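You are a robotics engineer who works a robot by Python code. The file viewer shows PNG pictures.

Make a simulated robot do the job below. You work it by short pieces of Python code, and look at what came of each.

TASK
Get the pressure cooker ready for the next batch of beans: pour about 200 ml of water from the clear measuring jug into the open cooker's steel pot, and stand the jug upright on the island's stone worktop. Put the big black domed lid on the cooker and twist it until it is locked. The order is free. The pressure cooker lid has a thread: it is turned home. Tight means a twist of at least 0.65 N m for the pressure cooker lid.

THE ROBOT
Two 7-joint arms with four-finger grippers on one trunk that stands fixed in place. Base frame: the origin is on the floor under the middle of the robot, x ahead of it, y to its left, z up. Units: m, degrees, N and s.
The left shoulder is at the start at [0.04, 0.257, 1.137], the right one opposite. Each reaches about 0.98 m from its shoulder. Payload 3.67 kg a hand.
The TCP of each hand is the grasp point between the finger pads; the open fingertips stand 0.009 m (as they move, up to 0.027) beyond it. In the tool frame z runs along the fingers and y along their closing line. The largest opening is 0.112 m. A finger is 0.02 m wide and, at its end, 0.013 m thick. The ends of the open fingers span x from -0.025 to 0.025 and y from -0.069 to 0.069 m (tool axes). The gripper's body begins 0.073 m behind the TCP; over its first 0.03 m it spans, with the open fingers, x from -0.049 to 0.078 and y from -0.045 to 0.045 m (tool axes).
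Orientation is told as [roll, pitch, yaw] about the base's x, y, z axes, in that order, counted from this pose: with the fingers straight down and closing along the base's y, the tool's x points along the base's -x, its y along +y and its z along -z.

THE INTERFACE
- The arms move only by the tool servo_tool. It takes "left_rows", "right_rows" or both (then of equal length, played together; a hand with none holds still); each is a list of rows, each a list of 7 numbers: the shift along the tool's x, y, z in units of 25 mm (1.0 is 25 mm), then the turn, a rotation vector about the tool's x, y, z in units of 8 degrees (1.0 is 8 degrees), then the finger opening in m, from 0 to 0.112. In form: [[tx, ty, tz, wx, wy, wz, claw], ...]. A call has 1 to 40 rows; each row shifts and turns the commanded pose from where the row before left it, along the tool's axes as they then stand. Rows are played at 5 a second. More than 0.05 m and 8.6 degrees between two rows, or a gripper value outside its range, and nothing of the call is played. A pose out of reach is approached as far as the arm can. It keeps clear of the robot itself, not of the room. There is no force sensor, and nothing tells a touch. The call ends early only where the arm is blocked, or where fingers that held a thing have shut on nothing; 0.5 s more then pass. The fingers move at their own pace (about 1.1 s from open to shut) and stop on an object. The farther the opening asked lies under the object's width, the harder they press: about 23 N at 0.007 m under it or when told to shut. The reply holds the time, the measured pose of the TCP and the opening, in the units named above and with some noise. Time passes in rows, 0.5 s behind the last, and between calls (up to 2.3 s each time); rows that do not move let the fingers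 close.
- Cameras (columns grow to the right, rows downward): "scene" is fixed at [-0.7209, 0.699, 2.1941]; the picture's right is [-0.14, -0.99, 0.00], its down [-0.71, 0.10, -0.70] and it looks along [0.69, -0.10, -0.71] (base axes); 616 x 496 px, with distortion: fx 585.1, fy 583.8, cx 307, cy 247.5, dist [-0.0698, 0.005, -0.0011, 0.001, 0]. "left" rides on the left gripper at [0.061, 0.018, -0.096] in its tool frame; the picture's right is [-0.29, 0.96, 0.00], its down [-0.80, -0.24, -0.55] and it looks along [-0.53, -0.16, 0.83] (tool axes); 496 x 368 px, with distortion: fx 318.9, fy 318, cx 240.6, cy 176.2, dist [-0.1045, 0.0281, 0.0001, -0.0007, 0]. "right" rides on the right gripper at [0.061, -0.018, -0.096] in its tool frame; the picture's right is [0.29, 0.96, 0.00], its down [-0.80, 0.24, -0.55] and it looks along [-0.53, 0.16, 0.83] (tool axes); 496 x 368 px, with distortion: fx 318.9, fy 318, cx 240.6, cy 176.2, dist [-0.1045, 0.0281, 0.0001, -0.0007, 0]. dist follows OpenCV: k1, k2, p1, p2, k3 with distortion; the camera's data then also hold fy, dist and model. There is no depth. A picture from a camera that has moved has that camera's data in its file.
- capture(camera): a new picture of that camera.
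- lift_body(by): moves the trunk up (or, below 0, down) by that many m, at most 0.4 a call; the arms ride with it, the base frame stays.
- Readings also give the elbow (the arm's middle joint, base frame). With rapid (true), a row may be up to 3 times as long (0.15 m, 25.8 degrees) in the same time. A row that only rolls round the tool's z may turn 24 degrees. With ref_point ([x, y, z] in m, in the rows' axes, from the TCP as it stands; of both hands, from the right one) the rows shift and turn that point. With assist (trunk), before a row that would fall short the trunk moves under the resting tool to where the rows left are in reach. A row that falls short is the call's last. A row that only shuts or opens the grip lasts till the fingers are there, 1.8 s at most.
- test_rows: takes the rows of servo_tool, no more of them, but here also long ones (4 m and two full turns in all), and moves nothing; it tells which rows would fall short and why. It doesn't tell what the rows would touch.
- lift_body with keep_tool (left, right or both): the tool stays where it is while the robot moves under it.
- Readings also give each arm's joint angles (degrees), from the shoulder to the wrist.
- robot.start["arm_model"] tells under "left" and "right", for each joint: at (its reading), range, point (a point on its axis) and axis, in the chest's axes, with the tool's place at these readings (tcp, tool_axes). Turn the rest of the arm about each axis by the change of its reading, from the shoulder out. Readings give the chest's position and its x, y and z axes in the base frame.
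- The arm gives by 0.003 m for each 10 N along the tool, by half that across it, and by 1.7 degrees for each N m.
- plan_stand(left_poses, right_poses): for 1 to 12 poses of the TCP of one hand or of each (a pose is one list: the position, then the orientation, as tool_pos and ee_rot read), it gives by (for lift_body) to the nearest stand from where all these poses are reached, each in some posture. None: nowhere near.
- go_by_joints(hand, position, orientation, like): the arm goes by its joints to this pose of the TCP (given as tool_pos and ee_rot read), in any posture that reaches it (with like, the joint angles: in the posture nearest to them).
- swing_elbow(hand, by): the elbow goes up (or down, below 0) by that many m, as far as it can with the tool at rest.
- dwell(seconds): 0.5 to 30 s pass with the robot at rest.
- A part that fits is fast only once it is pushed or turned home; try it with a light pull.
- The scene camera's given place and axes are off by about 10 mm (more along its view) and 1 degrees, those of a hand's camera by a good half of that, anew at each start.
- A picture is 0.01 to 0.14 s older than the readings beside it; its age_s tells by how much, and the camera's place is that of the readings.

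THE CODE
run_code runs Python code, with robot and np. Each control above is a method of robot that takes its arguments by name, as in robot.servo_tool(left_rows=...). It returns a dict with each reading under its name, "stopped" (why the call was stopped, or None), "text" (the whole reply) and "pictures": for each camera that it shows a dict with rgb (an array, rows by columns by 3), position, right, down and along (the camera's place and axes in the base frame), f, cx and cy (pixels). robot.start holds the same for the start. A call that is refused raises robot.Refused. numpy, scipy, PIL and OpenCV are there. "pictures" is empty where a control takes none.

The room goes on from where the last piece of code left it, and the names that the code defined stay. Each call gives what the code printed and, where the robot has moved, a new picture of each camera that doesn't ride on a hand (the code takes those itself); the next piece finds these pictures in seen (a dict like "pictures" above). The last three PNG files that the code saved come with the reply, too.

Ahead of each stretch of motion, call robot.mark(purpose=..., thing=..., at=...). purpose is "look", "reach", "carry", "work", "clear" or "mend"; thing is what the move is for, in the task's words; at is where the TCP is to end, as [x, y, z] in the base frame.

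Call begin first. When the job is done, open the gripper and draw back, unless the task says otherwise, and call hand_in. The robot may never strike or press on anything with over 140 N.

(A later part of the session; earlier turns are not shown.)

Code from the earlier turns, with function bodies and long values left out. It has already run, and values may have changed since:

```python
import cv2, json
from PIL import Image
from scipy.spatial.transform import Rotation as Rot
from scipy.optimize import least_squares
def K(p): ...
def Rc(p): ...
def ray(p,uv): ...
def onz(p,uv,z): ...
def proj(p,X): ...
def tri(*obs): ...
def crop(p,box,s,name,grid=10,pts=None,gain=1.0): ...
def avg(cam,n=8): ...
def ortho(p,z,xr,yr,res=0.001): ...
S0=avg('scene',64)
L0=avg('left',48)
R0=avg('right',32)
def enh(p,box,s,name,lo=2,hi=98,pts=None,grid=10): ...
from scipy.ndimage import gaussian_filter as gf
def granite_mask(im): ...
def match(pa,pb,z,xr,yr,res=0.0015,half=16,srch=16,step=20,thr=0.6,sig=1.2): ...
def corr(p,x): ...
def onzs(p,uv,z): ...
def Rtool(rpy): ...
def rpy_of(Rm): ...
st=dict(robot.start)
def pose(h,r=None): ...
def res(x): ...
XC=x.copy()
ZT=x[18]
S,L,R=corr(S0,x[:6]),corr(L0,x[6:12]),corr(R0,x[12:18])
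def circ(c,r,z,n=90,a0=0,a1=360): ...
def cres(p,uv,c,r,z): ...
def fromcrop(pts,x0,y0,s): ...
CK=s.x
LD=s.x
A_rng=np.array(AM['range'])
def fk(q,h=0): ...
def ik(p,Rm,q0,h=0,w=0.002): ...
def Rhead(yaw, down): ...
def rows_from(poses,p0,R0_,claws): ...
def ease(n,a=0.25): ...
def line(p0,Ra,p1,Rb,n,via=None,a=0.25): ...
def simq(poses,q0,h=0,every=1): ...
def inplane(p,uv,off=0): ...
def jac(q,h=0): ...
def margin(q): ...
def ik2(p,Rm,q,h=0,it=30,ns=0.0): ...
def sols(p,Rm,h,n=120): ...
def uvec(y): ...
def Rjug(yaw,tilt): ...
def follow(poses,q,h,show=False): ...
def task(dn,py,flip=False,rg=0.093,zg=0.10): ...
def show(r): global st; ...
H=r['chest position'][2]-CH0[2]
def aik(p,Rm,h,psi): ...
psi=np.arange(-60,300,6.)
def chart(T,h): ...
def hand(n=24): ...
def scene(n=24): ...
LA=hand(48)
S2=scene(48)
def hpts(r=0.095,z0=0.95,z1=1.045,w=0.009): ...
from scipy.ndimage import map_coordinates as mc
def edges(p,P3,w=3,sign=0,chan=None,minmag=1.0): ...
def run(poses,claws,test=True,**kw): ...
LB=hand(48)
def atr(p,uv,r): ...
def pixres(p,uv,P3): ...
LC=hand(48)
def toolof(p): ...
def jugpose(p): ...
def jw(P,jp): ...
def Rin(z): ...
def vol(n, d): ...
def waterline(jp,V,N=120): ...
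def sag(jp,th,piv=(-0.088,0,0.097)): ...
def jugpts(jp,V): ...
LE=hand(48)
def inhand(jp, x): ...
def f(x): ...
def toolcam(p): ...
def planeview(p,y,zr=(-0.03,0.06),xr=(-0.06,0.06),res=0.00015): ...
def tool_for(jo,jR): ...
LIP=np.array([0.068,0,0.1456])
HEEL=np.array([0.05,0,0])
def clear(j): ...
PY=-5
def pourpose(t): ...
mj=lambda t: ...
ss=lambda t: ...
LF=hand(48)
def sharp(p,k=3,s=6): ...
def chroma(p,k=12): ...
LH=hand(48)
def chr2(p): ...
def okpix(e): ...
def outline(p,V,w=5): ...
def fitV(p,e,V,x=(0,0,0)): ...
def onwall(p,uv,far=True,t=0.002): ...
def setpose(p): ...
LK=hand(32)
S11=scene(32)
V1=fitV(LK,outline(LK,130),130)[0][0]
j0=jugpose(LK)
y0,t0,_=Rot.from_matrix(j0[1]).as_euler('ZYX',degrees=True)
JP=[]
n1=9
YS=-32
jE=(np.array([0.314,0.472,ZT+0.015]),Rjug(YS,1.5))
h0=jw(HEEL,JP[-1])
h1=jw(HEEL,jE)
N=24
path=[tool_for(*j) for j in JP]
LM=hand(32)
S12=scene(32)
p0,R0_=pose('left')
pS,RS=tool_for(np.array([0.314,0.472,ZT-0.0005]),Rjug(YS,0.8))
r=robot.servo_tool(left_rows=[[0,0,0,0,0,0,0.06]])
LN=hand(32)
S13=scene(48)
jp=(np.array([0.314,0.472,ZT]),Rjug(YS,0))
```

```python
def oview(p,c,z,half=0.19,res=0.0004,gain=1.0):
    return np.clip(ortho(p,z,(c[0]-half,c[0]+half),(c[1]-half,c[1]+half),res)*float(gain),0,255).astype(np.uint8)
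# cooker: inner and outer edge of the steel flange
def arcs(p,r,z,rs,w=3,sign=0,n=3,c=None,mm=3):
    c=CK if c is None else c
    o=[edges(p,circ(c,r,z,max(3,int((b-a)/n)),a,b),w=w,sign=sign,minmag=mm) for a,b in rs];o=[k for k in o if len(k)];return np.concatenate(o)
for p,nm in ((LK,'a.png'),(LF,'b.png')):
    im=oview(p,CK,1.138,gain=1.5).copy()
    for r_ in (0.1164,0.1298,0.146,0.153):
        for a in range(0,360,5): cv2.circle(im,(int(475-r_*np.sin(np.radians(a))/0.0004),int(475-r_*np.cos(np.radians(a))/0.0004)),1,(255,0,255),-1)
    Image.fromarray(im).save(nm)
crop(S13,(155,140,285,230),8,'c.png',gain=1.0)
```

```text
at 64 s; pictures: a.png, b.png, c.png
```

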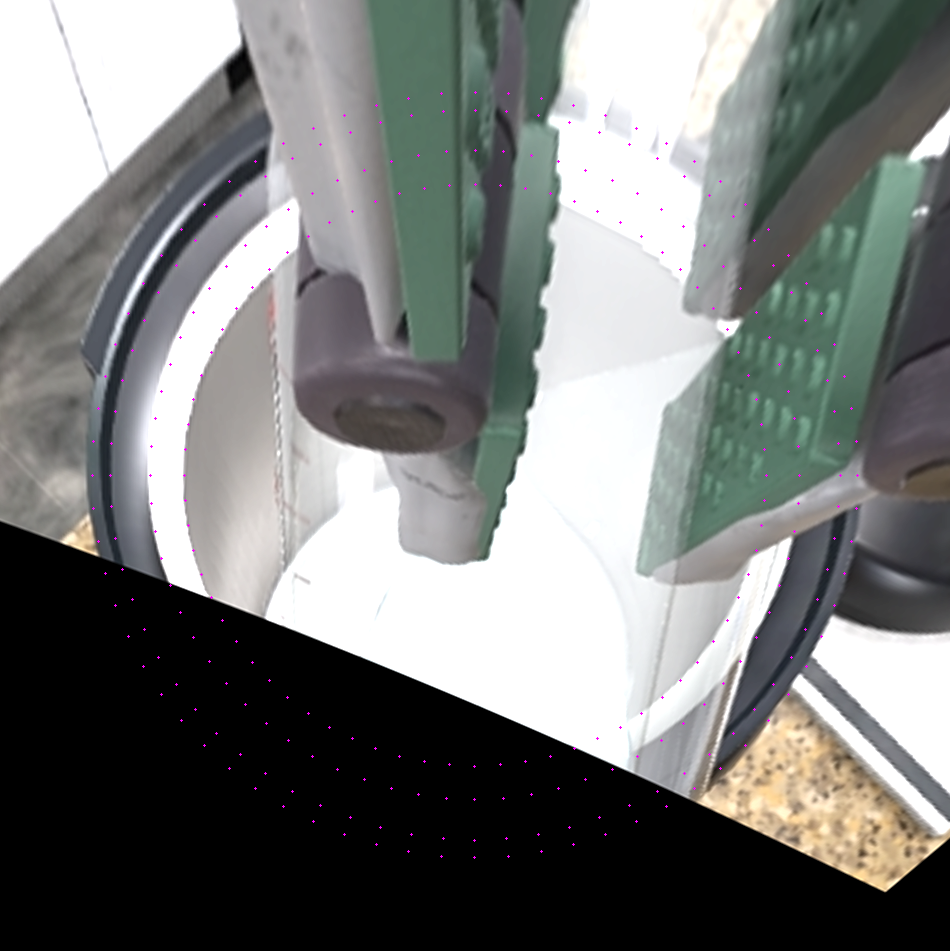

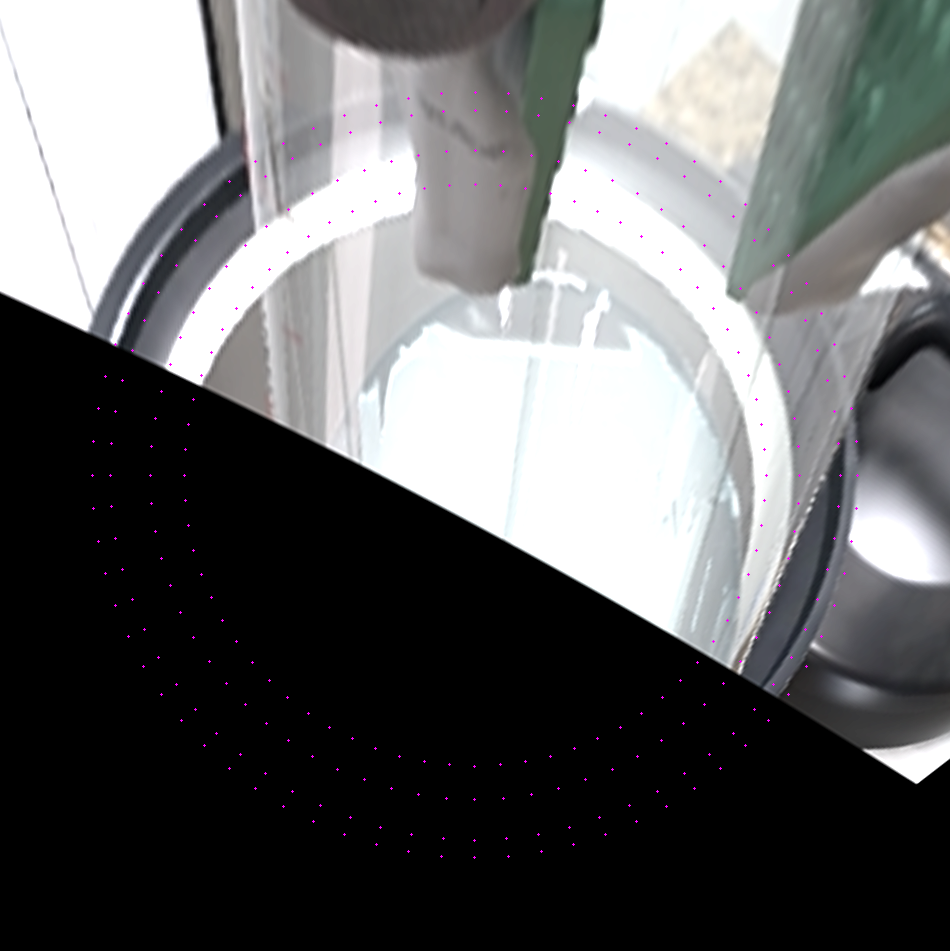

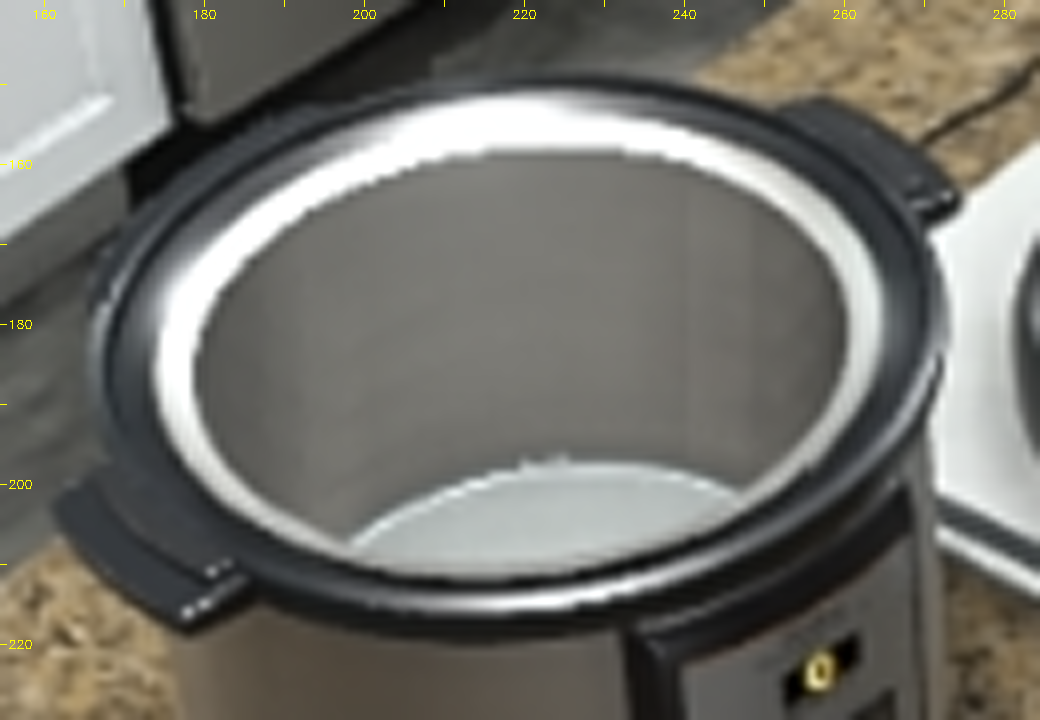

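```python
def arcs2(p,c,r,z,rs,dr,sign,n=3,mm=2.0):
    # search radially (metres) for the strongest edge; sign + = brighter outward
    g=p['rgb'].astype(float).mean(2);out=[];rr=np.linspace(r-dr,r+dr,81)
    for a,b in rs:
        for t in np.arange(a,b,n):
            pr=[]
            for k in(-.7,0,.7):
                u=uvec(t+k);uv=proj(p,np.c_[c[0]+rr*u[0],c[1]+rr*u[1],np.full(81,z)]);pr.append(mc(g,[uv[:,1],uv[:,0]],order=1,mode='nearest'))
                if k==0: uv0=uv
            if uv0.min()<2: continue
            px=np.linalg.norm(uv0[-1]-uv0[0])/80;d=gf(np.mean(pr,0),0.5/px,order=1,mode='nearest')/px;d=abs(d) if sign==0 else d*sign;k=d.argmax()
            if 2<k<78 and d[k]>mm: out.append(uv0[k])
    return np.array(out)
c0=(0.605,0.766)
L['raw']=L0
views={'S':S13,'LK':LK,'LF':LF,'LH':LH,'L':L,'LC':LC,'LB':LB,'R':R,'LA':LA}
E=[]
for nm,rs in (('S',[(-110,95)]),('LK',[(-140,-112),(-43,-22),(55,110)]),('LF',[(-105,-20),(18,42),(53,68)])):
    E.append((nm,0,arcs2(views[nm],c0,0.113,1.137,rs,0.007,+1)))
for nm,rs in (('S',[(-140,-35),(60,125)]),('LK',[(-40,-18),(40,105)]),('LF',[(-95,-18),(15,35),(45,66)])):
    E.append((nm,1,arcs2(views[nm],c0,0.129,1.139,rs,0.006,-1)))
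for nm,rs in (('LK',[(-138,-118),(78,100)]),('S',[(-90,-68),(-32,-22),(160,178)])):
    E.append((nm,2,arcs2(views[nm],c0,0.154,1.14 if nm=='LK' else 1.138,rs[:2],0.007,+1)))
l0=(0.809,0.424)
for nm,rs in (('S',[(105,235)]),('L',[(115,235)]),('R',[(-140,-75)]),('LC',[(135,205)]),('LB',[(150,200)])):
    E.append((nm,3,arcs2(views[nm],l0,0.145,0.912,rs,0.012 if nm in('S','L','R') else 0.03,+1,mm=8)))
for nm,rs in (('S',[(-80,-55),(-15,60)]),('L',[(0,50)]),('R',[(-15,0),(20,35)])):
    E.append((nm,4,arcs2(views[nm],l0,0.139,0.96,rs,0.012,+1,mm=8)))
print([(a,b,len(c)) for a,b,c in E])
mAS=match(S2,LA,ZT,(0.2,0.7),(0.0,0.7),res=0.001,half=20,srch=10,step=35)
def res2(x):
    V={}
    for nm,p in views.items(): V[nm]=corr(S0,x[:6]) if nm=='S' else corr(R0,x[12:18]) if nm=='R' else corr(p['raw'],x[6:12])
    r=[res(x[:23])]
    # small own pose error of each later hand view
    for i,nm in enumerate(('LK','LF','LC','LB','LA')):
        d=x[37+6*i:43+6*i];V[nm]=corr(V[nm],d);r.append(d/np.r_[[.001]*3,[.003]*3])
    r.append(((onzs(V['S'],[k[0] for k in mAS],x[18])-onzs(V['LA'],[k[1] for k in mAS],x[18]))[:,:2]/0.001).ravel())
    for nm,k,uv in E:
        c=x[23:25] if k<3 else x[25:27];r.append(pixres(V[nm],uv,circ(c,x[27+2*k],x[28+2*k],360,-181,181))/(0.5 if nm=='S' else 0.8))
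    return np.concatenate(r)
x0=np.r_[XC,c0,l0,0.113,1.137,0.129,1.139,0.154,1.14,0.145,0.912,0.139,0.96,np.zeros(30)]
sol=least_squares(res2,x0,loss='soft_l1',f_scale=1.5,x_scale=0.01,max_nfev=25);x=sol.x;sd=np.sqrt(np.diag(np.linalg.inv(sol.jac.T@sol.jac)))
print('dcam',(x[:19]-XC[:19]));print('geom',x[23:37]);print('sd',sd[23:37]);print(x[37:].reshape(5,6))
n=sum(len(c) for a,b,c in E);f_=sol.fun[-n:];i=0
for a,b,c in E: print(a,b,round(f_[i:i+len(c)].mean(),2),round(f_[i:i+len(c)].std(),2),end=' | ');i+=len(c)
X2=x.copy()
```

```text
[('S', 0, 69), ('LK', 0, 36), ('LF', 0, 42), ('S', 1, 57), ('LK', 1, 30), ('LF', 1, 40), ('LK', 2, 14), ('S', 2, 12), ('S', 3, 44), ('L', 3, 40), ('R', 3, 22), ('LC', 3, 4), ('LB', 3, 2), ('S', 4, 34), ('L', 4, 17), ('R', 4, 10)]
dcam [ 0.0007  0.0012 -0.0006  0.0006 -0.0007  0.0005 -0.0002 -0.0004  0.0009
 -0.0011  0.0011  0.0009  0.0002 -0.0003  0.0008 -0.001  -0.0012  0.0003
 -0.0015]
geom [0.6095 0.7656 0.8076 0.4241 0.1169 1.134  0.1292 1.1387 0.1544 1.1337
 0.1475 0.9187 0.1398 0.964 ]
sd [0.0013 0.0007 0.0013 0.0006 0.0003 0.0015 0.0003 0.0014 0.0008 0.0026
 0.0007 0.0015 0.0014 0.0018]
[[-0.0001 -0.0003  0.0005  0.0004 -0.0006 -0.0004]
 [-0.0004  0.0007 -0.0001 -0.0022 -0.0013 -0.0011]
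 [ 0.0004  0.0011  0.0003 -0.0138  0.0009  0.0024]
 [ 0.0003  0.001   0.0003 -0.014   0.0009  0.0023]
 [-0.0008 -0.0015 -0.002  -0.0016 -0.0015 -0.002 ]]
S 0 0.15 0.27 | LK 0 -0.12 0.25 | LF 0 -0.06 0.2 | S 1 -0.15 0.49 | LK 1 0.06 0.25 | LF 1 0.1 0.29 | LK 2 0.23 2.31 | S 2 -0.36 1.57 | S 3 0.17 0.2 | L 3 -0.27 0.67 | R 3 0.07 0.08 | LC 3 -0.35 0.66 | LB 3 -0.61 0.17 | S 4 -0.03 0.71 | L 4 -0.25 0.1 | R 4 0.28 0.14 |
at 64 s; pictures: none, as the robot has not moved
```

```python
E=[e for e in E if e[0] not in('LC','LB')]
eLC=edges(LC,circ(l0,0.147,0.915,25,140,195),w=4,minmag=8);E.append(('LC',3,eLC))
x0=X2.copy();x0[49:61]=0
sol=least_squares(res2,x0,loss='soft_l1',f_scale=1.5,x_scale=0.01,max_nfev=20);x=sol.x;sd=np.sqrt(np.diag(np.linalg.inv(sol.jac.T@sol.jac)))
print('dcam',(x[:19]-XC[:19]));print('geom',x[23:37]);print('sd',sd[23:37]);print(x[37:].reshape(5,6));X2=x.copy()
XC=x[:23].copy();S=corr(S0,x[:6]);L=corr(L0,x[6:12]);L['raw']=L0;R=corr(R0,x[12:18])
S13c=dict(S);S13c['rgb']=S13['rgb'];LCc=corr(corr(LC['raw'],x[6:12]),x[49:55]);LFc=corr(corr(LF['raw'],x[6:12]),x[43:49]);LKc=corr(corr(LK['raw'],x[6:12]),x[37:43])
CK[:2]=x[23:25];LD[:2]=x[25:27]
print('cloth',tri((S,(346.5,245.8)),(L,(238,124.5)),(R,(420,136.8)),(LKc,(1,29.5))),tri((S,(410,179.5)),(L,(165,248.5)),(R,(237,212)),(LKc,(19,172))))
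def lidh(c,yaw,z=0,top=1.035,w=0.011,th=0.014,Ls=0.048):
    u=uvec(yaw);n=uvec(yaw+90);o=np.r_[c[:2],z]
    return np.array([o+u*a+n*b+[0,0,zz_] for a in np.linspace(-Ls,Ls,9) for b,zz_ in((-w,top-th/2),(w,top-th/2),(0,top),(0,top-th))]+[o+u*a+[0,0,0.985] for a in(-0.075,0.075)])
P_=lidh(LD,42.5)
crop(LCc,(295,0,490,110),5,'a.png',gain=1.6,pts=np.r_[proj(LCc,P_),eLC])
crop(L,(235,220,325,290),10,'b.png',gain=1.8,pts=proj(L,P_))
crop(LFc,(0,0,150,110),6,'c.png',gain=1.8,pts=proj(LFc,P_))
print('valve lever inner',tri((S,(335.2,156.3)),(L,(268.3,270.5)),(R,(343,283))),'outer',tri((S,(340.5,151)),(L,(262.3,279.5)),(R,(329,287))))
```

```text
dcam [ 0.0008  0.0002 -0.0005  0.0003 -0.0005  0.0001 -0.0001  0.0001 -0.0001
 -0.0005  0.0004  0.0001  0.0001  0.0002 -0.0002 -0.0006 -0.0004 -0.0001
  0.0001]
geom [0.6087 0.7652 0.8059 0.424  0.1168 1.1351 0.129  1.1398 0.1542 1.1348
 0.1481 0.9219 0.1397 0.9658]
sd [0.0013 0.0007 0.0012 0.0006 0.0003 0.0014 0.0003 0.0014 0.0008 0.0026
 0.0007 0.0012 0.0014 0.0017]
[[-0.0002 -0.0002  0.0006  0.0001 -0.0009 -0.0003]
 [-0.0005  0.0009 -0.     -0.0033 -0.0013 -0.001 ]
 [ 0.0001  0.0004  0.0001 -0.0017 -0.      0.0011]
 [ 0.      0.      0.      0.     -0.      0.    ]
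 [-0.0011 -0.0007 -0.0011 -0.0024 -0.0009 -0.0016]]
cloth (array([0.5143, 0.4065, 0.9186]), [0.001, 0.0023, 0.0017, 0.0043]) (array([0.7955, 0.127 , 0.9168]), [0.0032, 0.0021, 0.0022, 0.007])
valve lever inner (array([0.8446, 0.3835, 1.0118]), [0.0007, 0.0022, 0.0027]) outer (array([0.8696, 0.3616, 1.0118]), [0.0007, 0.0008, 0.0001])
at 64 s; pictures: a.png, b.png, c.png
```

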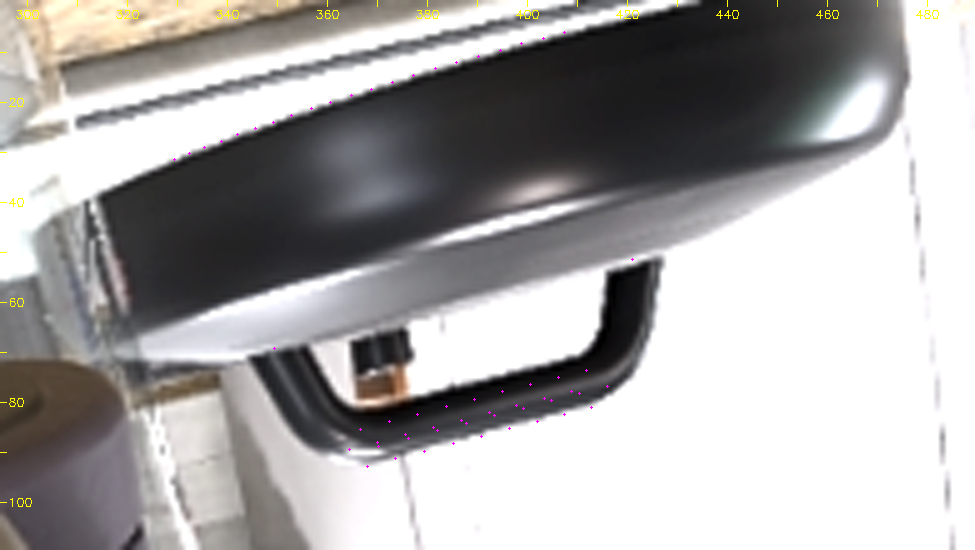

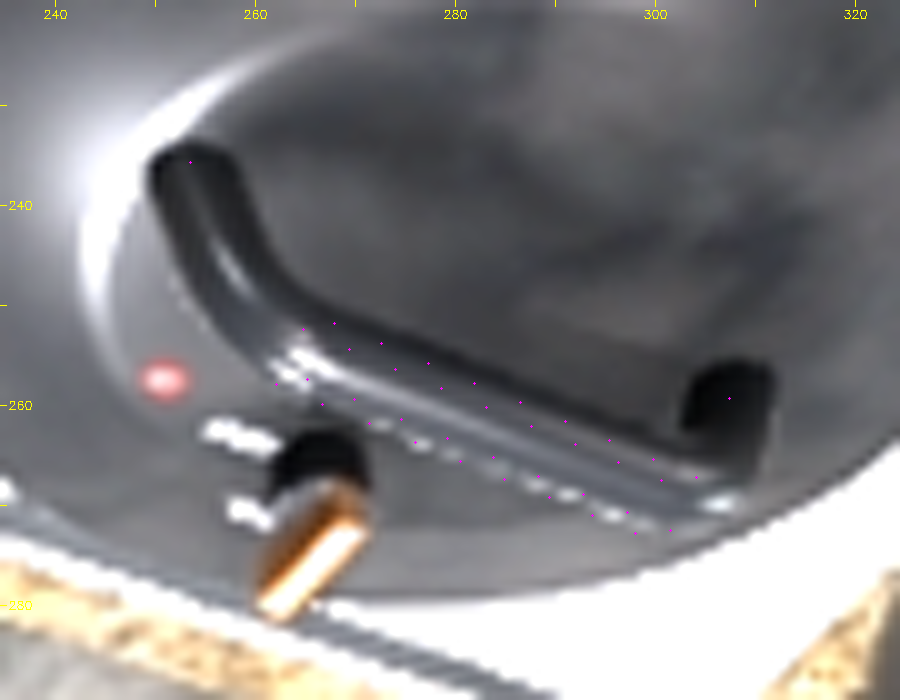

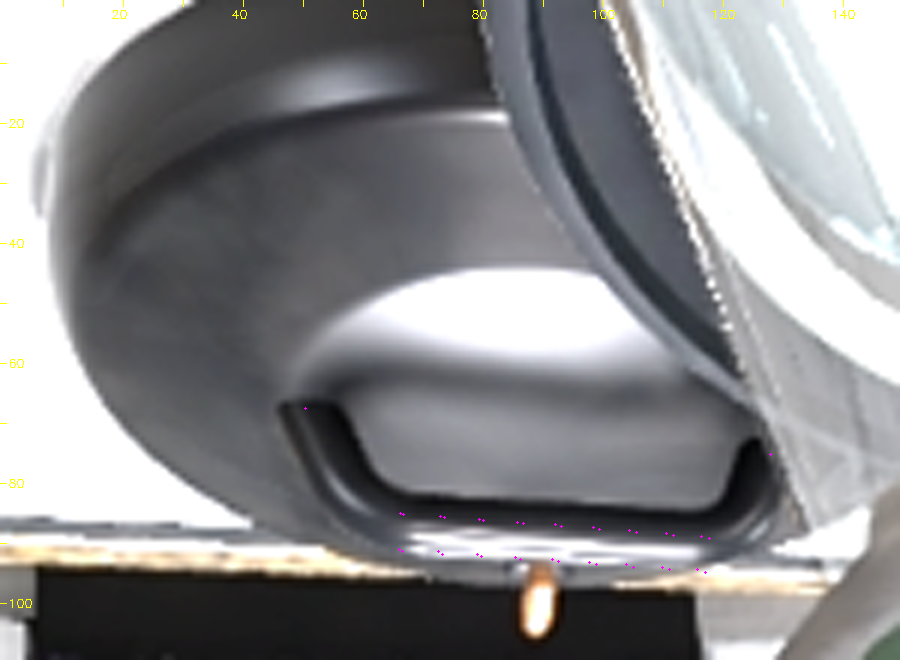

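```python
setpose(LN);p0,R0_=pose('left');LY=42.2;ZB=1.024
def lidtool(c,zbar,yaw,dn):
    Rm=Rhead(yaw,dn);return np.r_[c[:2],zbar]-Rm[:,2]*0.008,Rm
def bez(B,s):
    B=[np.array(b,float) for b in B]
    while len(B)>1: B=[a+(b-a)*s for a,b in zip(B,B[1:])]
    return B[0]
def tolid(dn,N):
    g=lidtool(LD,ZB,LY,dn);pre=g[0]-g[1][:,2]*0.085;out=[]
    B=[p0,p0-uvec(YS)*0.10+[0,0,0.10],[0.2,0.56,1.27],[0.58,0.36,1.24],pre]
    for t in np.arange(1,N+1)/N:
        s=ss(t);out.append((bez(B,s),Rhead(YS+(LY-YS)*ss((t-0.25)/0.75),dn*ss((t-0.05)/0.9))))
    return out,g
for dn in (55,60,66):
    a,g=tolid(dn,12);a=a+[g]
    for y1 in (100,112):
        up=lidtool(LD,ZB+0.25,LY+20,dn);ov=lidtool(CK,ZB+0.25,y1,dn)
        b=[up]+line(*up,*ov,4)+[lidtool(CK,ZB+0.216,y,dn) for y in np.arange(y1,-41,-10)]
        print(dn,y1,len(a)+6,robot.test_rows(left_rows=rows_from(a+b,p0,R0_,0.05))['text'][:330])
chart(a+b,H)
```

```text
55 100 19 left hand would fall short: row 7, 8 (row 7: joint 4 at its end (1 is at the shoulder); short by 0.072 m and 10.0 degrees; another posture of the arm reaches the last pose; with assist the robot looks for a place from which the rows are in reach)
55 112 19 left hand would fall short: row 7, 8 (row 7: joint 4 at its end (1 is at the shoulder); short by 0.072 m and 10.0 degrees; another posture of the arm reaches the last pose; with assist the robot looks for a place from which the rows are in reach)
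60 100 19 left hand would fall short: row 7, 8 (row 7: joint 4 at its end (1 is at the shoulder); short by 0.072 m and 10.0 degrees; another posture of the arm reaches the last pose; with assist the robot looks for a place from which the rows are in reach)
60 112 19 left hand would fall short: row 7, 8 (row 7: joint 4 at its end (1 is at the shoulder); short by 0.072 m and 10.0 degrees; another posture of the arm reaches the last pose; with assist the robot looks for a place from which the rows are in reach)
66 100 19 left hand would fall short: row 7 (row 7: joint 4 at its end (1 is at the shoulder); short by 0.072 m and 10.0 degrees; another posture of the arm reaches the last pose; with assist the robot looks for a place from which the rows are in reach)
66 112 19 left hand would fall short: row 7 (row 7: joint 4 at its end (1 is at the shoulder); short by 0.072 m and 10.0 degrees; another posture of the arm reaches the last pose; with assist the robot looks for a place from which the rows are in reach)
 0 ............01123445432110........aaaa........0............. | ............01123445432110..aaa...aaacdfee32100.............
 1 .............012334433210........bbcbaa..................... | .............012334433210...abbbbbbccdfffed2210.............
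 2 .............01233443210.........abccbaa.................... | .............01233443210.....abbcddeeffgffe32100............
 3 .............0123443210..........acccbba.................... | .............0123443210.......aabbccdddddddd3210............
 4 ...........01222222220..........aaaaaabbaa.................. | ...........01222222220..........aaaaaabbaa1222210...........
 5 ..........000000000000...................00000000000........ | ..........000000000000...................00000000000........
 6 .......0000000000000000aaaaaaaaaaaa.....000000000........... | .......0000000.....0000aaaaaaaaaa.a.....000000000...........
 7 .....01111111222222222222cccccccccba..........0............. | .....0.......012222222222cccccccccba..........0.............
 8 ....0012221111222334456677752dedcba......................... | ....000........01234456677752dedcba.........................
 9 ...0012333222222333445567787542bba.............0............ | .......000......012345567787542bba.............0............
10 .00112234433333344445566778865321.............0100.......... | ..00011210......01234566778865321.............010...........
11 0011223344444444445556677788754210............011000........ | 0011122210......012345677788754210............011000........
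12 2222334455566777777788888888764321............01222211111111 | 1222233210......012345678888764321............01222111111111
13 2233333333322222233333444455554320............01222222222222 | 22333333310.....012333444455554320............02322222222222
14 2333332222211111122223334445554210............01222222222222 | 23333322221......12223334445554210...........012322222222222
15 44332221111100001111122233444421aa.............1234333333334 | 443322211110.....111122233444421aa...........023444333333334
16 4333222211111111111112223334432abbbaa..........0234566665554 | 433322221110.....01112223334432abbbaa.......0123456666665554
17 44333322222211112222222333344421aaaaaaaa.......0134555555544 | 443333222210.....012222333344421aaaaaaaa....0123555555555544
18 44433332222222222222223333444421aaaaaaaa.......0134555555555 | 444333322210.....012223333444421aaaaaaaa....0123455555555555
19 5444333222221111222223333445431bbbbbbaa........1234677776665 | 544433322210.....02223333445431bbbbbbaa....01234567777776665
20 554433322222212222223334445542bccccbbaa.......01345666666666 | 55443332220.....01223334445542bccccbbaa....01234566655555555
21 55444333222222222223334455653ccdddccbaa.......12456666666666 | 22333333210.....0123334455653ccdddccbaa....01234443332222222
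22 65544333222222222233344556642ddeedccbba......023566665555666 | 0000112210.....01233344556642ddeedccbba...011222110000.....0
23 5544433322222222333444556663ddeeeddcbba.....0234566655555666 | ......000......0133444556663ddeeeddcbba...0110..............
24 5544333322222223334445567753deffeddcbba....02344566665556666 | 1000..........01234445566653deffeddcbba........0011122222111
25 544433322222223334445566785defffeedccba...012345566666666665 | 33221100.....00112233344444deeeeddccbaa...001223344444444443
26 444333222222233334455667774defgfeedcca....112345666666666655 | 4443210..........0011112222ccbbbbaa....a.0112345666666666655
27 443332222222233344455677874defgfeedca....0122345677766666554 | 443310......00.....................abbbaa0122345677766666554
28 333222222222233344556677874deffffdcb....a0122345677777665544 | 333210.....0122110000.......aaabbccdccbaa0122345677777665544
29 332222222222233344455667785cdeffecb.....a0122345677776655443 | 33210.....01233333222222222ccddeeeedccbba0122345677776655443
30 3222222222222233344556677853cdeedba.....ba112345677665544433 | 32210.....022233344554445553cdeeeeeddccbba112345677665544433
31 22222111122222333444556667642ccdcb.....abba12345666555444333 | 2220.....01222333444556667642ccddddddcccbba12345666555444333
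32 222222222222223333444555566532bbba.....abbb12334555544433332 | 2210.....012223333444555566532bbbbccccbbbbb12334555544433332
33 far
at 64 s; pictures: scene
```

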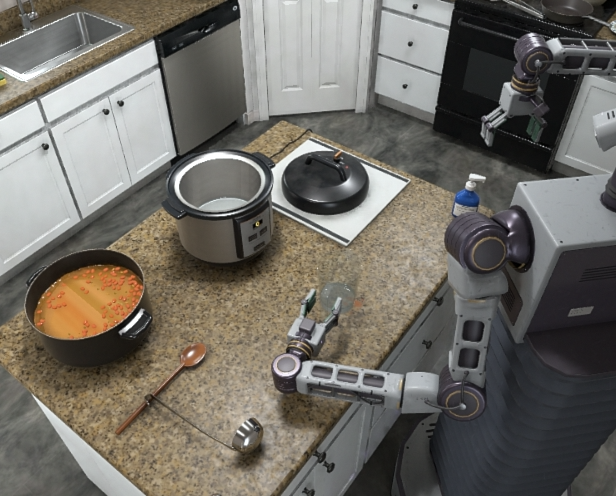

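```python
def dcyl(P,c,r,z): return np.hypot(np.maximum(0,np.hypot(P[:,0]-c[0],P[:,1]-c[1])-r),np.maximum(0,P[:,2]-z))
HB=np.array([[a,b,c] for a,b,c in [(x_,y_,z_) for x_ in(-.025,.025) for y_ in(-.045,-.03,.03,.045) for z_ in(.025,-.03)]+[(x_,y_,z_) for x_ in(-.049,.035) for y_ in(-.045,.045) for z_ in(-.073,-.14)]+[(.087,.02,-.11),(.07,.02,-.09)]])
def audit(path,q,ns=0,every=2):
    for i,(p,Rm) in enumerate(path):
        q,e=ik2(p,Rm,q,H,ns=ns);pts=fk(q,H)[2];arm=np.r_[np.linspace(pts[1],pts[3],8),np.linspace(pts[3],pts[5],8)];hb=p+HB@Rm.T
        if i%every==0 or i==len(path)-1: print(i,p.round(2),q.round(0),round(e),'el',pts[3].round(2),'jug arm %.3f hand %.3f'%(dcyl(arm,(0.314,0.472),0.07,1.055).min()-0.07,dcyl(hb,(0.314,0.472),0.06,1.055).min()),'cooker arm %.3f hand %.3f'%(dcyl(arm,CK,0.19,1.15).min()-0.06,dcyl(hb,CK,0.19,1.15).min()))
    return q
DL=62
def tolid(dn,N):
    g=lidtool(LD,ZB,LY,dn);pre=g[0]-g[1][:,2]*0.11;out=[]
    B=[p0,p0-uvec(YS)*0.10+[0,0,0.12],[0.24,0.60,1.29],[0.62,0.42,1.30],pre]
    for t in np.arange(1,N+1)/N:
        s=ease(N,0.25)[int(round(t*N))-1];out.append((bez(B,s),Rhead(YS+(LY-YS)*ss((t-0.35)/0.65),dn*ss((t-0.05)/0.85))))
    return out,g
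a,g=tolid(DL,24)
qe=audit(a+line(*a[-1],*g,4),np.array(st['left_joint angles'],float))
print(robot.test_rows(left_rows=rows_from(a+[g],p0,R0_,0.05))['text'])
rw=np.array(rows_from(a,p0,R0_,0.05));print((np.linalg.norm(rw[:,:3],axis=1)*25).round(0),(np.linalg.norm(rw[:,3:6],axis=1)*8).round(1))
print([((p-[0.314,0.472,0])@np.c_[uvec(YS),uvec(YS+90),[0,0,1]]).round(3) for p,_ in a[:9]])
```

```text
0 [0.23 0.53 1.01] [ -24.   -2.   69.   98.  111. -100.  -93.] 0 el [-0.1   0.27  1.05] jug arm 0.178 hand 0.024 cooker arm 0.332 hand 0.207
2 [0.22 0.54 1.02] [ -26.   -2.   71.  101.  112. -101.  -90.] 0 el [-0.1   0.28  1.06] jug arm 0.190 hand 0.035 cooker arm 0.341 hand 0.212
4 [0.2  0.55 1.06] [ -28.    0.   73.  106.  113. -100.  -84.] 0 el [-0.12  0.29  1.07] jug arm 0.207 hand 0.054 cooker arm 0.349 hand 0.216
6 [0.21 0.56 1.12] [-31.   5.  76. 113. 112. -99. -75.] 0 el [-0.13  0.32  1.08] jug arm 0.220 hand 0.064 cooker arm 0.340 hand 0.205
8 [0.24 0.56 1.17] [-32.  12.  76. 120. 109. -95. -64.] 0 el [-0.14  0.36  1.09] jug arm 0.222 hand 0.086 cooker arm 0.313 hand 0.178
10 [0.3  0.54 1.21] [-33.  20.  72. 128.  99. -87. -48.] 0 el [-0.13  0.41  1.11] jug arm 0.216 hand 0.119 cooker arm 0.288 hand 0.144
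12 [0.39 0.52 1.23] [-33.  34.  63. 133.  83. -80. -22.] 0 el [-0.1   0.48  1.14] jug arm 0.205 hand 0.144 cooker arm 0.271 hand 0.111
14 [0.48 0.48 1.24] [-27.  58.  46. 130.  66. -76.  12.] 0 el [-0.02  0.57  1.22] jug arm 0.203 hand 0.186 cooker arm 0.261 hand 0.095
16 [0.59 0.45 1.23] [-21. 104.  18. 116.  73. -56.  52.] 0 el [0.1  0.59 1.46] jug arm 0.291 hand 0.226 cooker arm 0.257 hand 0.099
18 [0.68 0.41 1.19] [-45. 132.  29.  96.  87. -49.  68.] 0 el [0.24 0.51 1.54] jug arm 0.316 hand 0.274 cooker arm 0.255 hand 0.125
20 [0.74 0.39 1.15] [-58. 144.  34.  80.  95. -52.  74.] 0 el [0.3  0.45 1.51] jug arm 0.320 hand 0.317 cooker arm 0.255 hand 0.152
22 [0.76 0.39 1.13] [-66. 147.  40.  71.  93. -55.  78.] 5 el [0.33 0.43 1.48] jug arm 0.311 hand 0.339 cooker arm 0.252 hand 0.165
24 [0.77 0.39 1.11] [-66. 147.  38.  67.  95. -53.  78.] 40 el [0.33 0.43 1.48] jug arm 0.312 hand 0.339 cooker arm 0.240 hand 0.164
26 [0.8  0.42 1.05] [-66. 147.  32.  58. 103. -45.  74.] 142 el [0.33 0.43 1.48] jug arm 0.313 hand 0.339 cooker arm 0.199 hand 0.156
27 [0.8  0.42 1.03] [-66. 147.  30.  56. 105. -43.  73.] 168 el [0.33 0.43 1.48] jug arm 0.315 hand 0.341 cooker arm 0.193 hand 0.154
every row is in reach
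[ 3.  9. 14. 19. 23. 27. 29. 30. 32. 35. 39. 43. 47. 51. 53. 55. 56. 56.
 50. 40. 31. 21. 13.  4.] [0.7 0.3 1.1 1.8 2.5 3.  3.5 3.9 4.2 4.8 5.6 6.4 7.1 7.6 7.9 8.  7.9 7.5
 6.9 6.1 5.  3.8 2.5 0.9]
[array([-0.104,  0.003,  1.007]), array([-0.109,  0.003,  1.013]), array([-0.117,  0.003,  1.025]), array([-0.126,  0.005,  1.041]), array([-0.134,  0.008,  1.062]), array([-0.138,  0.012,  1.088]), array([-0.135,  0.019,  1.116]), array([-0.124,  0.027,  1.143]), array([-0.105,  0.036,  1.167])]
at 64 s; pictures: scene
```

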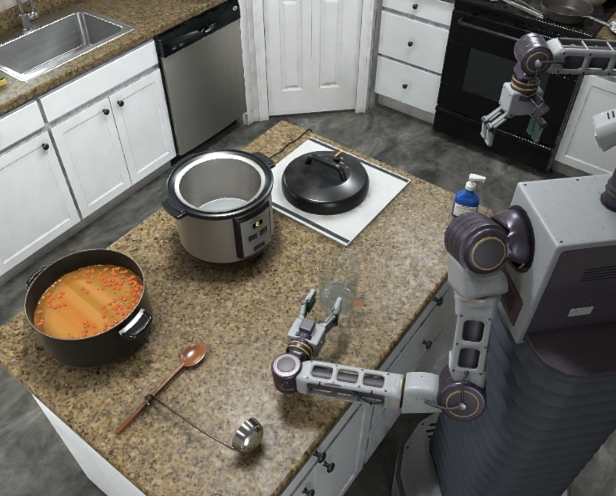

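```python
a,g=tolid(DL,29)
def worst(path):
    w=[]
    for p,Rm in path:
        Q=aik(p,Rm,H,psi)[0];m=np.minimum(Q-A_rng[:,0],A_rng[:,1]-Q).min(1);c=[]
        for q in Q[(m>-2)&(psi<130)]:
            pts=fk(q,H)[2];arm=np.r_[np.linspace(pts[1],pts[3],8),np.linspace(pts[3],pts[5],8)];c.append(dcyl(arm,(0.314,0.472),0.065,1.055).min()-0.07)
        w.append(min(c))
    return np.array(w).round(3)
w=worst(a[::2]+[g]);print(w);assert w.min()>0.015
robot.mark(purpose='reach',thing='big black domed lid',at=g[0].round(3).tolist())
r=run(a,np.r_[[0.06]*15,np.linspace(0.057,0.05,3),[0.05]*11])
LO=hand(32);S14=scene(16)
P_=np.r_[lidh(LD,LY,top=1.033,th=0.018),circ(LD,0.148,0.92),circ(LD,0.1397,0.9658)]
crop(LO,(0,0,496,368),2,'a.png',grid=20,pts=proj(LO,P_),gain=1.3)
```

```text
[0.161 0.167 0.174 0.18  0.181 0.172 0.138 0.09  0.057 0.031 0.01  0.022
 0.046 0.062 0.068 0.083]
Traceback (most recent call last):
  File "code46", line 11, in <module>
    w=worst(a[::2]+[g]);print(w);assert w.min()>0.015
                                        ^^^^^^^^^^^^^
AssertionError
at 64 s; pictures: none, as the robot has not moved
```

```python
def tolid(dn,N):
    g=lidtool(LD,ZB,LY,dn);pre=g[0]-g[1][:,2]*0.11;out=[]
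    B=[p0,p0-uvec(YS)*0.10+[0,0,0.12],[0.25,0.61,1.29],[0.65,0.42,1.36],pre]
    for t,s in zip(np.arange(1,N+1)/N,ease(N,0.25)):
        out.append((bez(B,s),Rhead(YS+(LY-YS)*ss((t-0.35)/0.65),dn*ss((t-0.05)/0.85))))
    return out,g
a,g=tolid(DL,30);w=worst(a[::2]+[g]);print(w);assert w.min()>0.015
robot.mark(purpose='reach',thing='big black domed lid',at=g[0].round(3).tolist())
r=run(a,np.r_[[0.06]*15,0.055,[0.05]*14])
LO=hand(32);S14=scene(16)
P_=np.r_[lidh(LD,LY,top=1.033,th=0.018),circ(LD,0.148,0.92),circ(LD,0.1397,0.9658)]
crop(LO,(0,0,496,368),2,'a.png',grid=20,pts=proj(LO,P_),gain=1.3)
```

```text
[0.161 0.167 0.174 0.179 0.181 0.172 0.138 0.091 0.053 0.027 0.009 0.024
 0.045 0.061 0.067 0.083]
Traceback (most recent call last):
  File "code47", line 8, in <module>
    a,g=tolid(DL,30);w=worst(a[::2]+[g]);print(w);assert w.min()>0.015
                                                         ^^^^^^^^^^^^^
AssertionError
at 64 s; pictures: none, as the robot has not moved
```

```python
ps=np.arange(0,100,10.)
for i in range(14,28,2):
    p,Rm=a[i];Q=aik(p,Rm,H,ps)[0];c=[]
    for q in Q:
        pts=fk(q,H)[2];arm=np.r_[np.linspace(pts[1],pts[3],8),np.linspace(pts[3],pts[5],8)];c.append(dcyl(arm,(0.314,0.472),0.065,1.055).min()-0.07)
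    print(i,np.array(c).round(3),np.minimum(Q-A_rng[:,0],A_rng[:,1]-Q).min(1).round(0))
def psi_of(q):
    pts=fk(q,H)[2];a_=pts[5]-pts[1];a_/=np.linalg.norm(a_);dn=np.array([0,0,-1.])+a_[2]*a_;dn/=np.linalg.norm(dn);e=pts[3]-pts[1];return round(np.degrees(np.arctan2(e@np.cross(a_,dn),e@dn)))
print([psi_of(q) for q in ([-39.5,5.2,67.7,106.9,108.5,-94.5,-88.4],[-44.1,68.5,81.1,87.5,92.9,-83.4,-27.4],[-47.9,89.5,75.6,70.8,88.7,-97.0,-24.3],st['left_joint angles'])])
```

```text
14 [0.091 0.123 0.158 0.189 0.216 0.237 0.253 0.26  0.26  0.26 ] [ -2.   6.  14.  14.  14.  14.  13.   1. -11. -23.]
16 [0.053 0.081 0.115 0.15  0.186 0.217 0.243 0.263 0.276 0.281] [ -1.   6.  12.  12.  12.  12.  12.   7.  -9. -26.]
18 [0.027 0.033 0.059 0.093 0.134 0.175 0.214 0.247 0.275 0.297] [ -1.   4.   9.  15.  17.  17.  17.  17.   2. -33.]
20 [0.027 0.009 0.016 0.042 0.081 0.127 0.174 0.218 0.258 0.292] [ 2.  4.  7. 11. 16. 21. 27. 29. 29. 29.]
22 [0.052 0.028 0.025 0.042 0.069 0.103 0.144 0.189 0.235 0.275] [ 7.  7.  9. 11. 14. 18. 23. 29. 35. 41.]
24 [0.076 0.052 0.045 0.057 0.08  0.108 0.141 0.178 0.216 0.256] [13. 12. 13. 14. 16. 19. 23. 28. 33. 39.]
26 [0.091 0.069 0.06  0.066 0.085 0.11  0.139 0.172 0.206 0.238] [18. 17. 17. 17. 19. 22. 25. 29. 33. 38.]
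[48, 54, 67, 31]
at 64 s; pictures: none, as the robot has not moved
```

```python
robot.mark(purpose='reach',thing='big black domed lid',at=g[0].round(3).tolist())
rw=np.array(rows_from(a,p0,R0_,0.05));mx=(np.linalg.norm(rw[:,:3],axis=1)*25).max();print(mx)
if mx>49: a,g=tolid(DL,32)
r=run(a,np.r_[[0.06]*15,0.055,[0.05]*(len(a)-16)])
LO=hand(32);S14=scene(16)
P_=np.r_[lidh(LD,LY,top=1.033,th=0.018),circ(LD,0.148,0.92),circ(LD,0.1397,0.9658)]
crop(LO,(0,0,496,368),2,'a.png',grid=20,pts=proj(LO,P_),gain=1.3)
```

```text
44.56412489133647
max step 44.6 mm 6.4 deg 30 rows
stopped: None | t 71.8 [0.765, 0.3882, 1.1297] [0.0, -28.1, 42.3] open 0.0501 q [51.8, 27.2, -28.4, 72.3, 17.9, -95.0, 53.3] elbow [0.3074, 0.4065, 1.208] chest [0.0062, 0.0013, 1.381]
err mm [0.1 1.4 1.5] deg [ 0.07 -0.07  0.1 ]
at 72 s; pictures: scene, a.png
```

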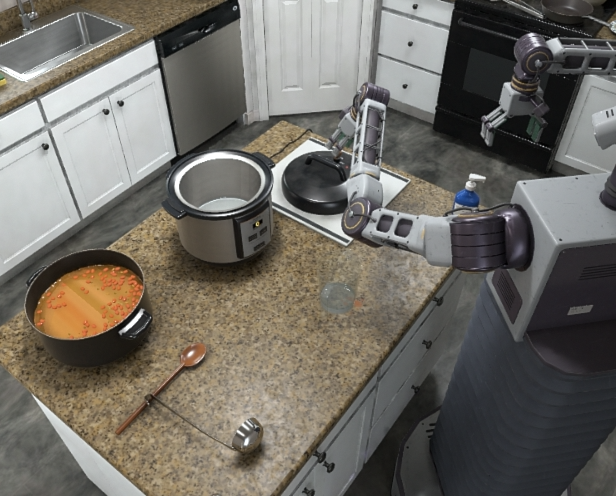

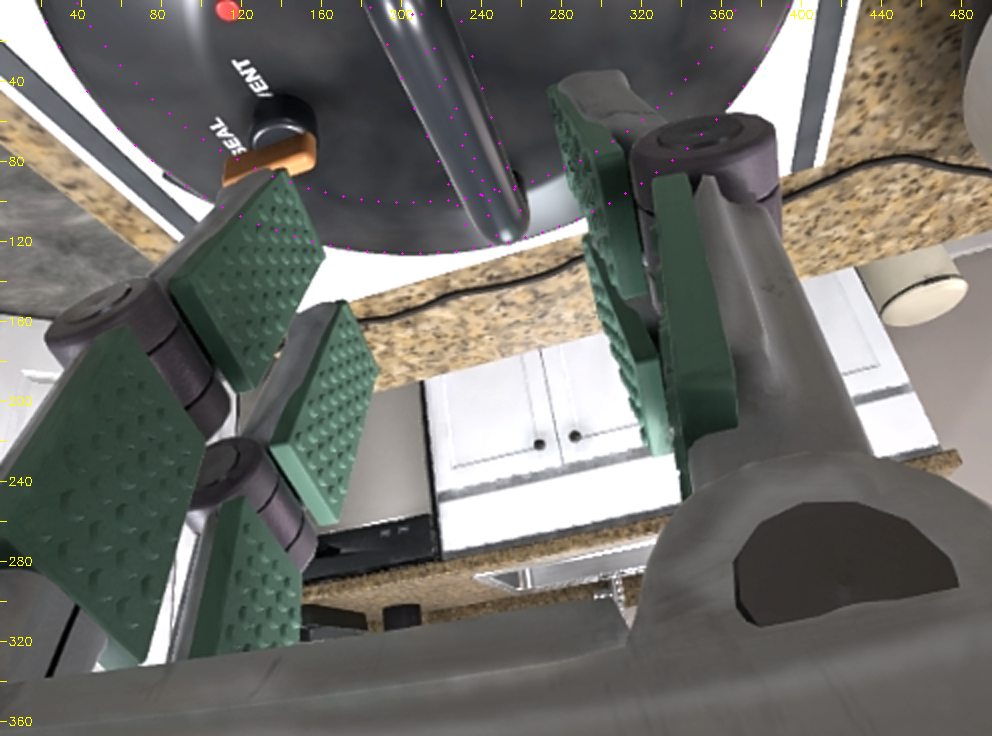

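```python
eO=arcs2(LO,LD,0.1397,0.9658,[(-85,-62),(15,40),(100,140)],0.012,+1,mm=8)
s=least_squares(lambda v:pixres(LO,eO,circ(v[:2],v[2],0.9658,360,-181,181)),[LD[0],LD[1],0.1397],loss='soft_l1',x_scale=0.001);print(s.x,s.fun.round(1));LDO=s.x
print('pin',tri((S,(346.3,166.6)),(L,(251,257.4)),(R,(332.7,261.3)),(LO,(113.8,5))))
im=oview(LO,LD,1.024,half=0.1,res=0.0002,gain=1.7).copy()
for b in(-0.011,0,0.011):
    for t in np.linspace(-0.06,0.06,25):
        P=uvec(LY)*t+uvec(LY+90)*b;cv2.circle(im,(int(500-P[1]/0.0002),int(500-P[0]/0.0002)),2,(255,0,255),-1)
Image.fromarray(im).save('a.png')
crop(S14,(290,240,380,330),10,'b.png',pts=proj(S14,jugpts((np.array([0.314,0.472,ZT]),Rjug(YS,0)),125)))
```

```text
[0.8067 0.4248 0.1406] [ 0.2 -0.1 -0.  -0.1 -0.1 -0.1  0.1 -0.   0.1  0.1 -0.  -0.2  0.3  0.2
  0.2 -0.1 -0.2 -0.2]
pin (array([0.8167, 0.3503, 0.9853]), [0.0001, 0.0005, 0.0004, 0.0008])
at 72 s; pictures: a.png, b.png
```

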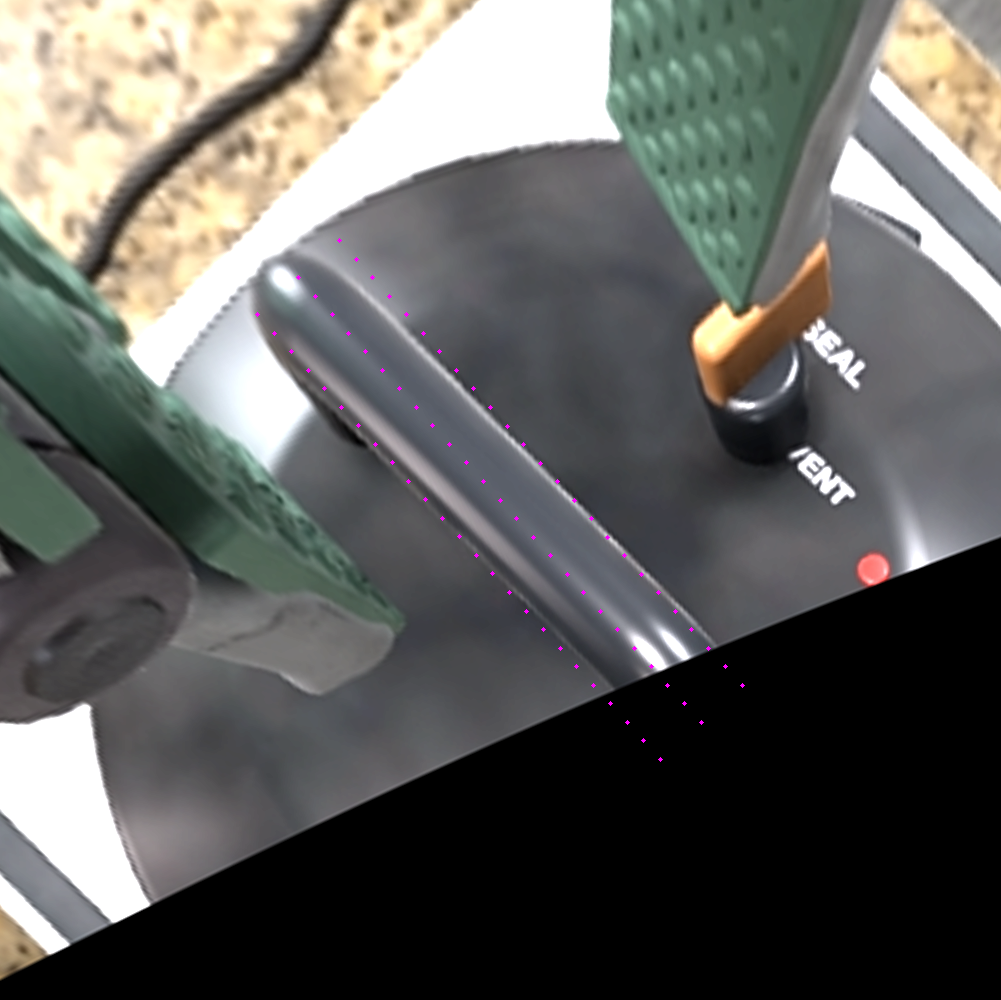

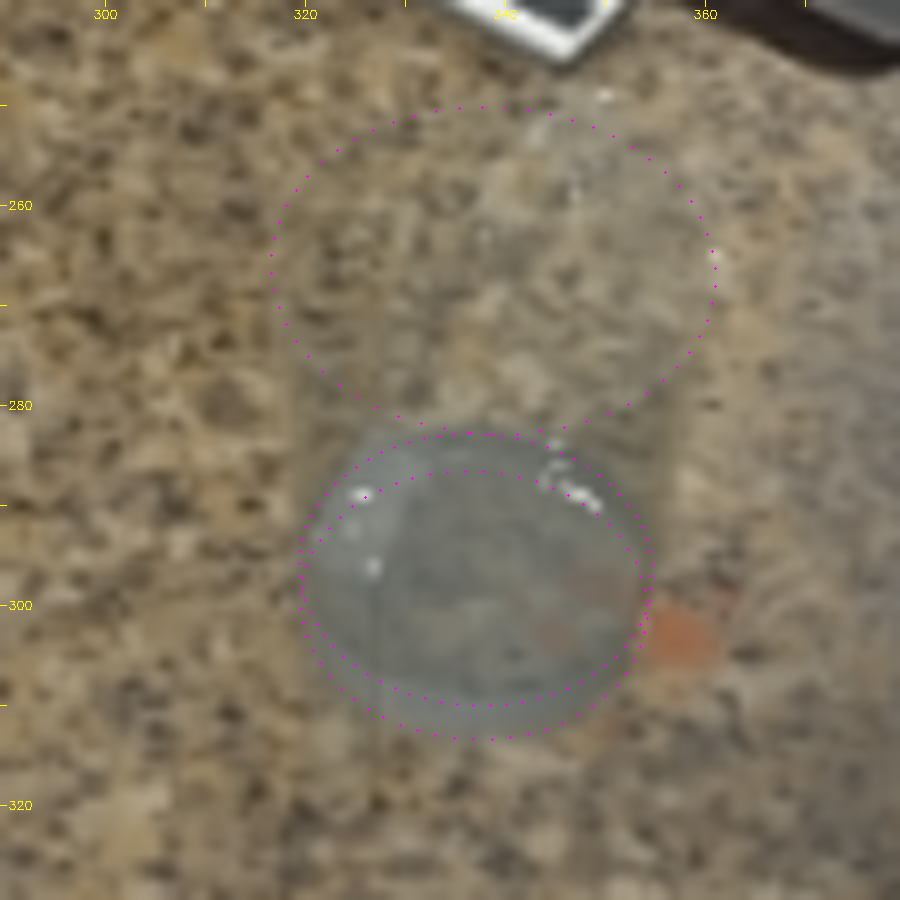

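```python
LY=44.3;LD[:2]=[0.8063,0.4243];g=lidtool(LD,ZB+0.001,LY,DL);setpose(LO);p0,R0_=pose('left')
robot.mark(purpose='reach',thing='big black domed lid',at=g[0].round(3).tolist())
r=run(line(p0,R0_,*g,8,a=0.35)+[g],[0.05]*5+[0.046,0.042,0.038,0.0])
LP=hand(32);S15=scene(16)
P_=np.r_[lidh(LD,LY,top=1.033,th=0.018),circ(LD,0.148,0.92),circ(LD,0.1404,0.9658)]
crop(LP,(0,0,496,368),2,'a.png',grid=20,pts=proj(LP,P_),gain=1.3)
crop(S15,(270,125,380,225),9,'b.png',gain=1.6,pts=proj(S15,P_))
```

```text
max step 21.2 mm 0.4 deg 9 rows
stopped: None | t 74.2 [0.8023, 0.4215, 1.0309] [-0.1, -28.0, 44.6] open 0.0208 q [53.7, 22.4, -29.6, 51.6, 14.7, -79.3, 52.3] elbow [0.32, 0.3746, 1.21] chest [0.0061, 0.0015, 1.381]
err mm [-1.3 -0.2 -1.2] deg [-0.06 -0.06  0.25]
at 74 s; pictures: scene, a.png, b.png
```

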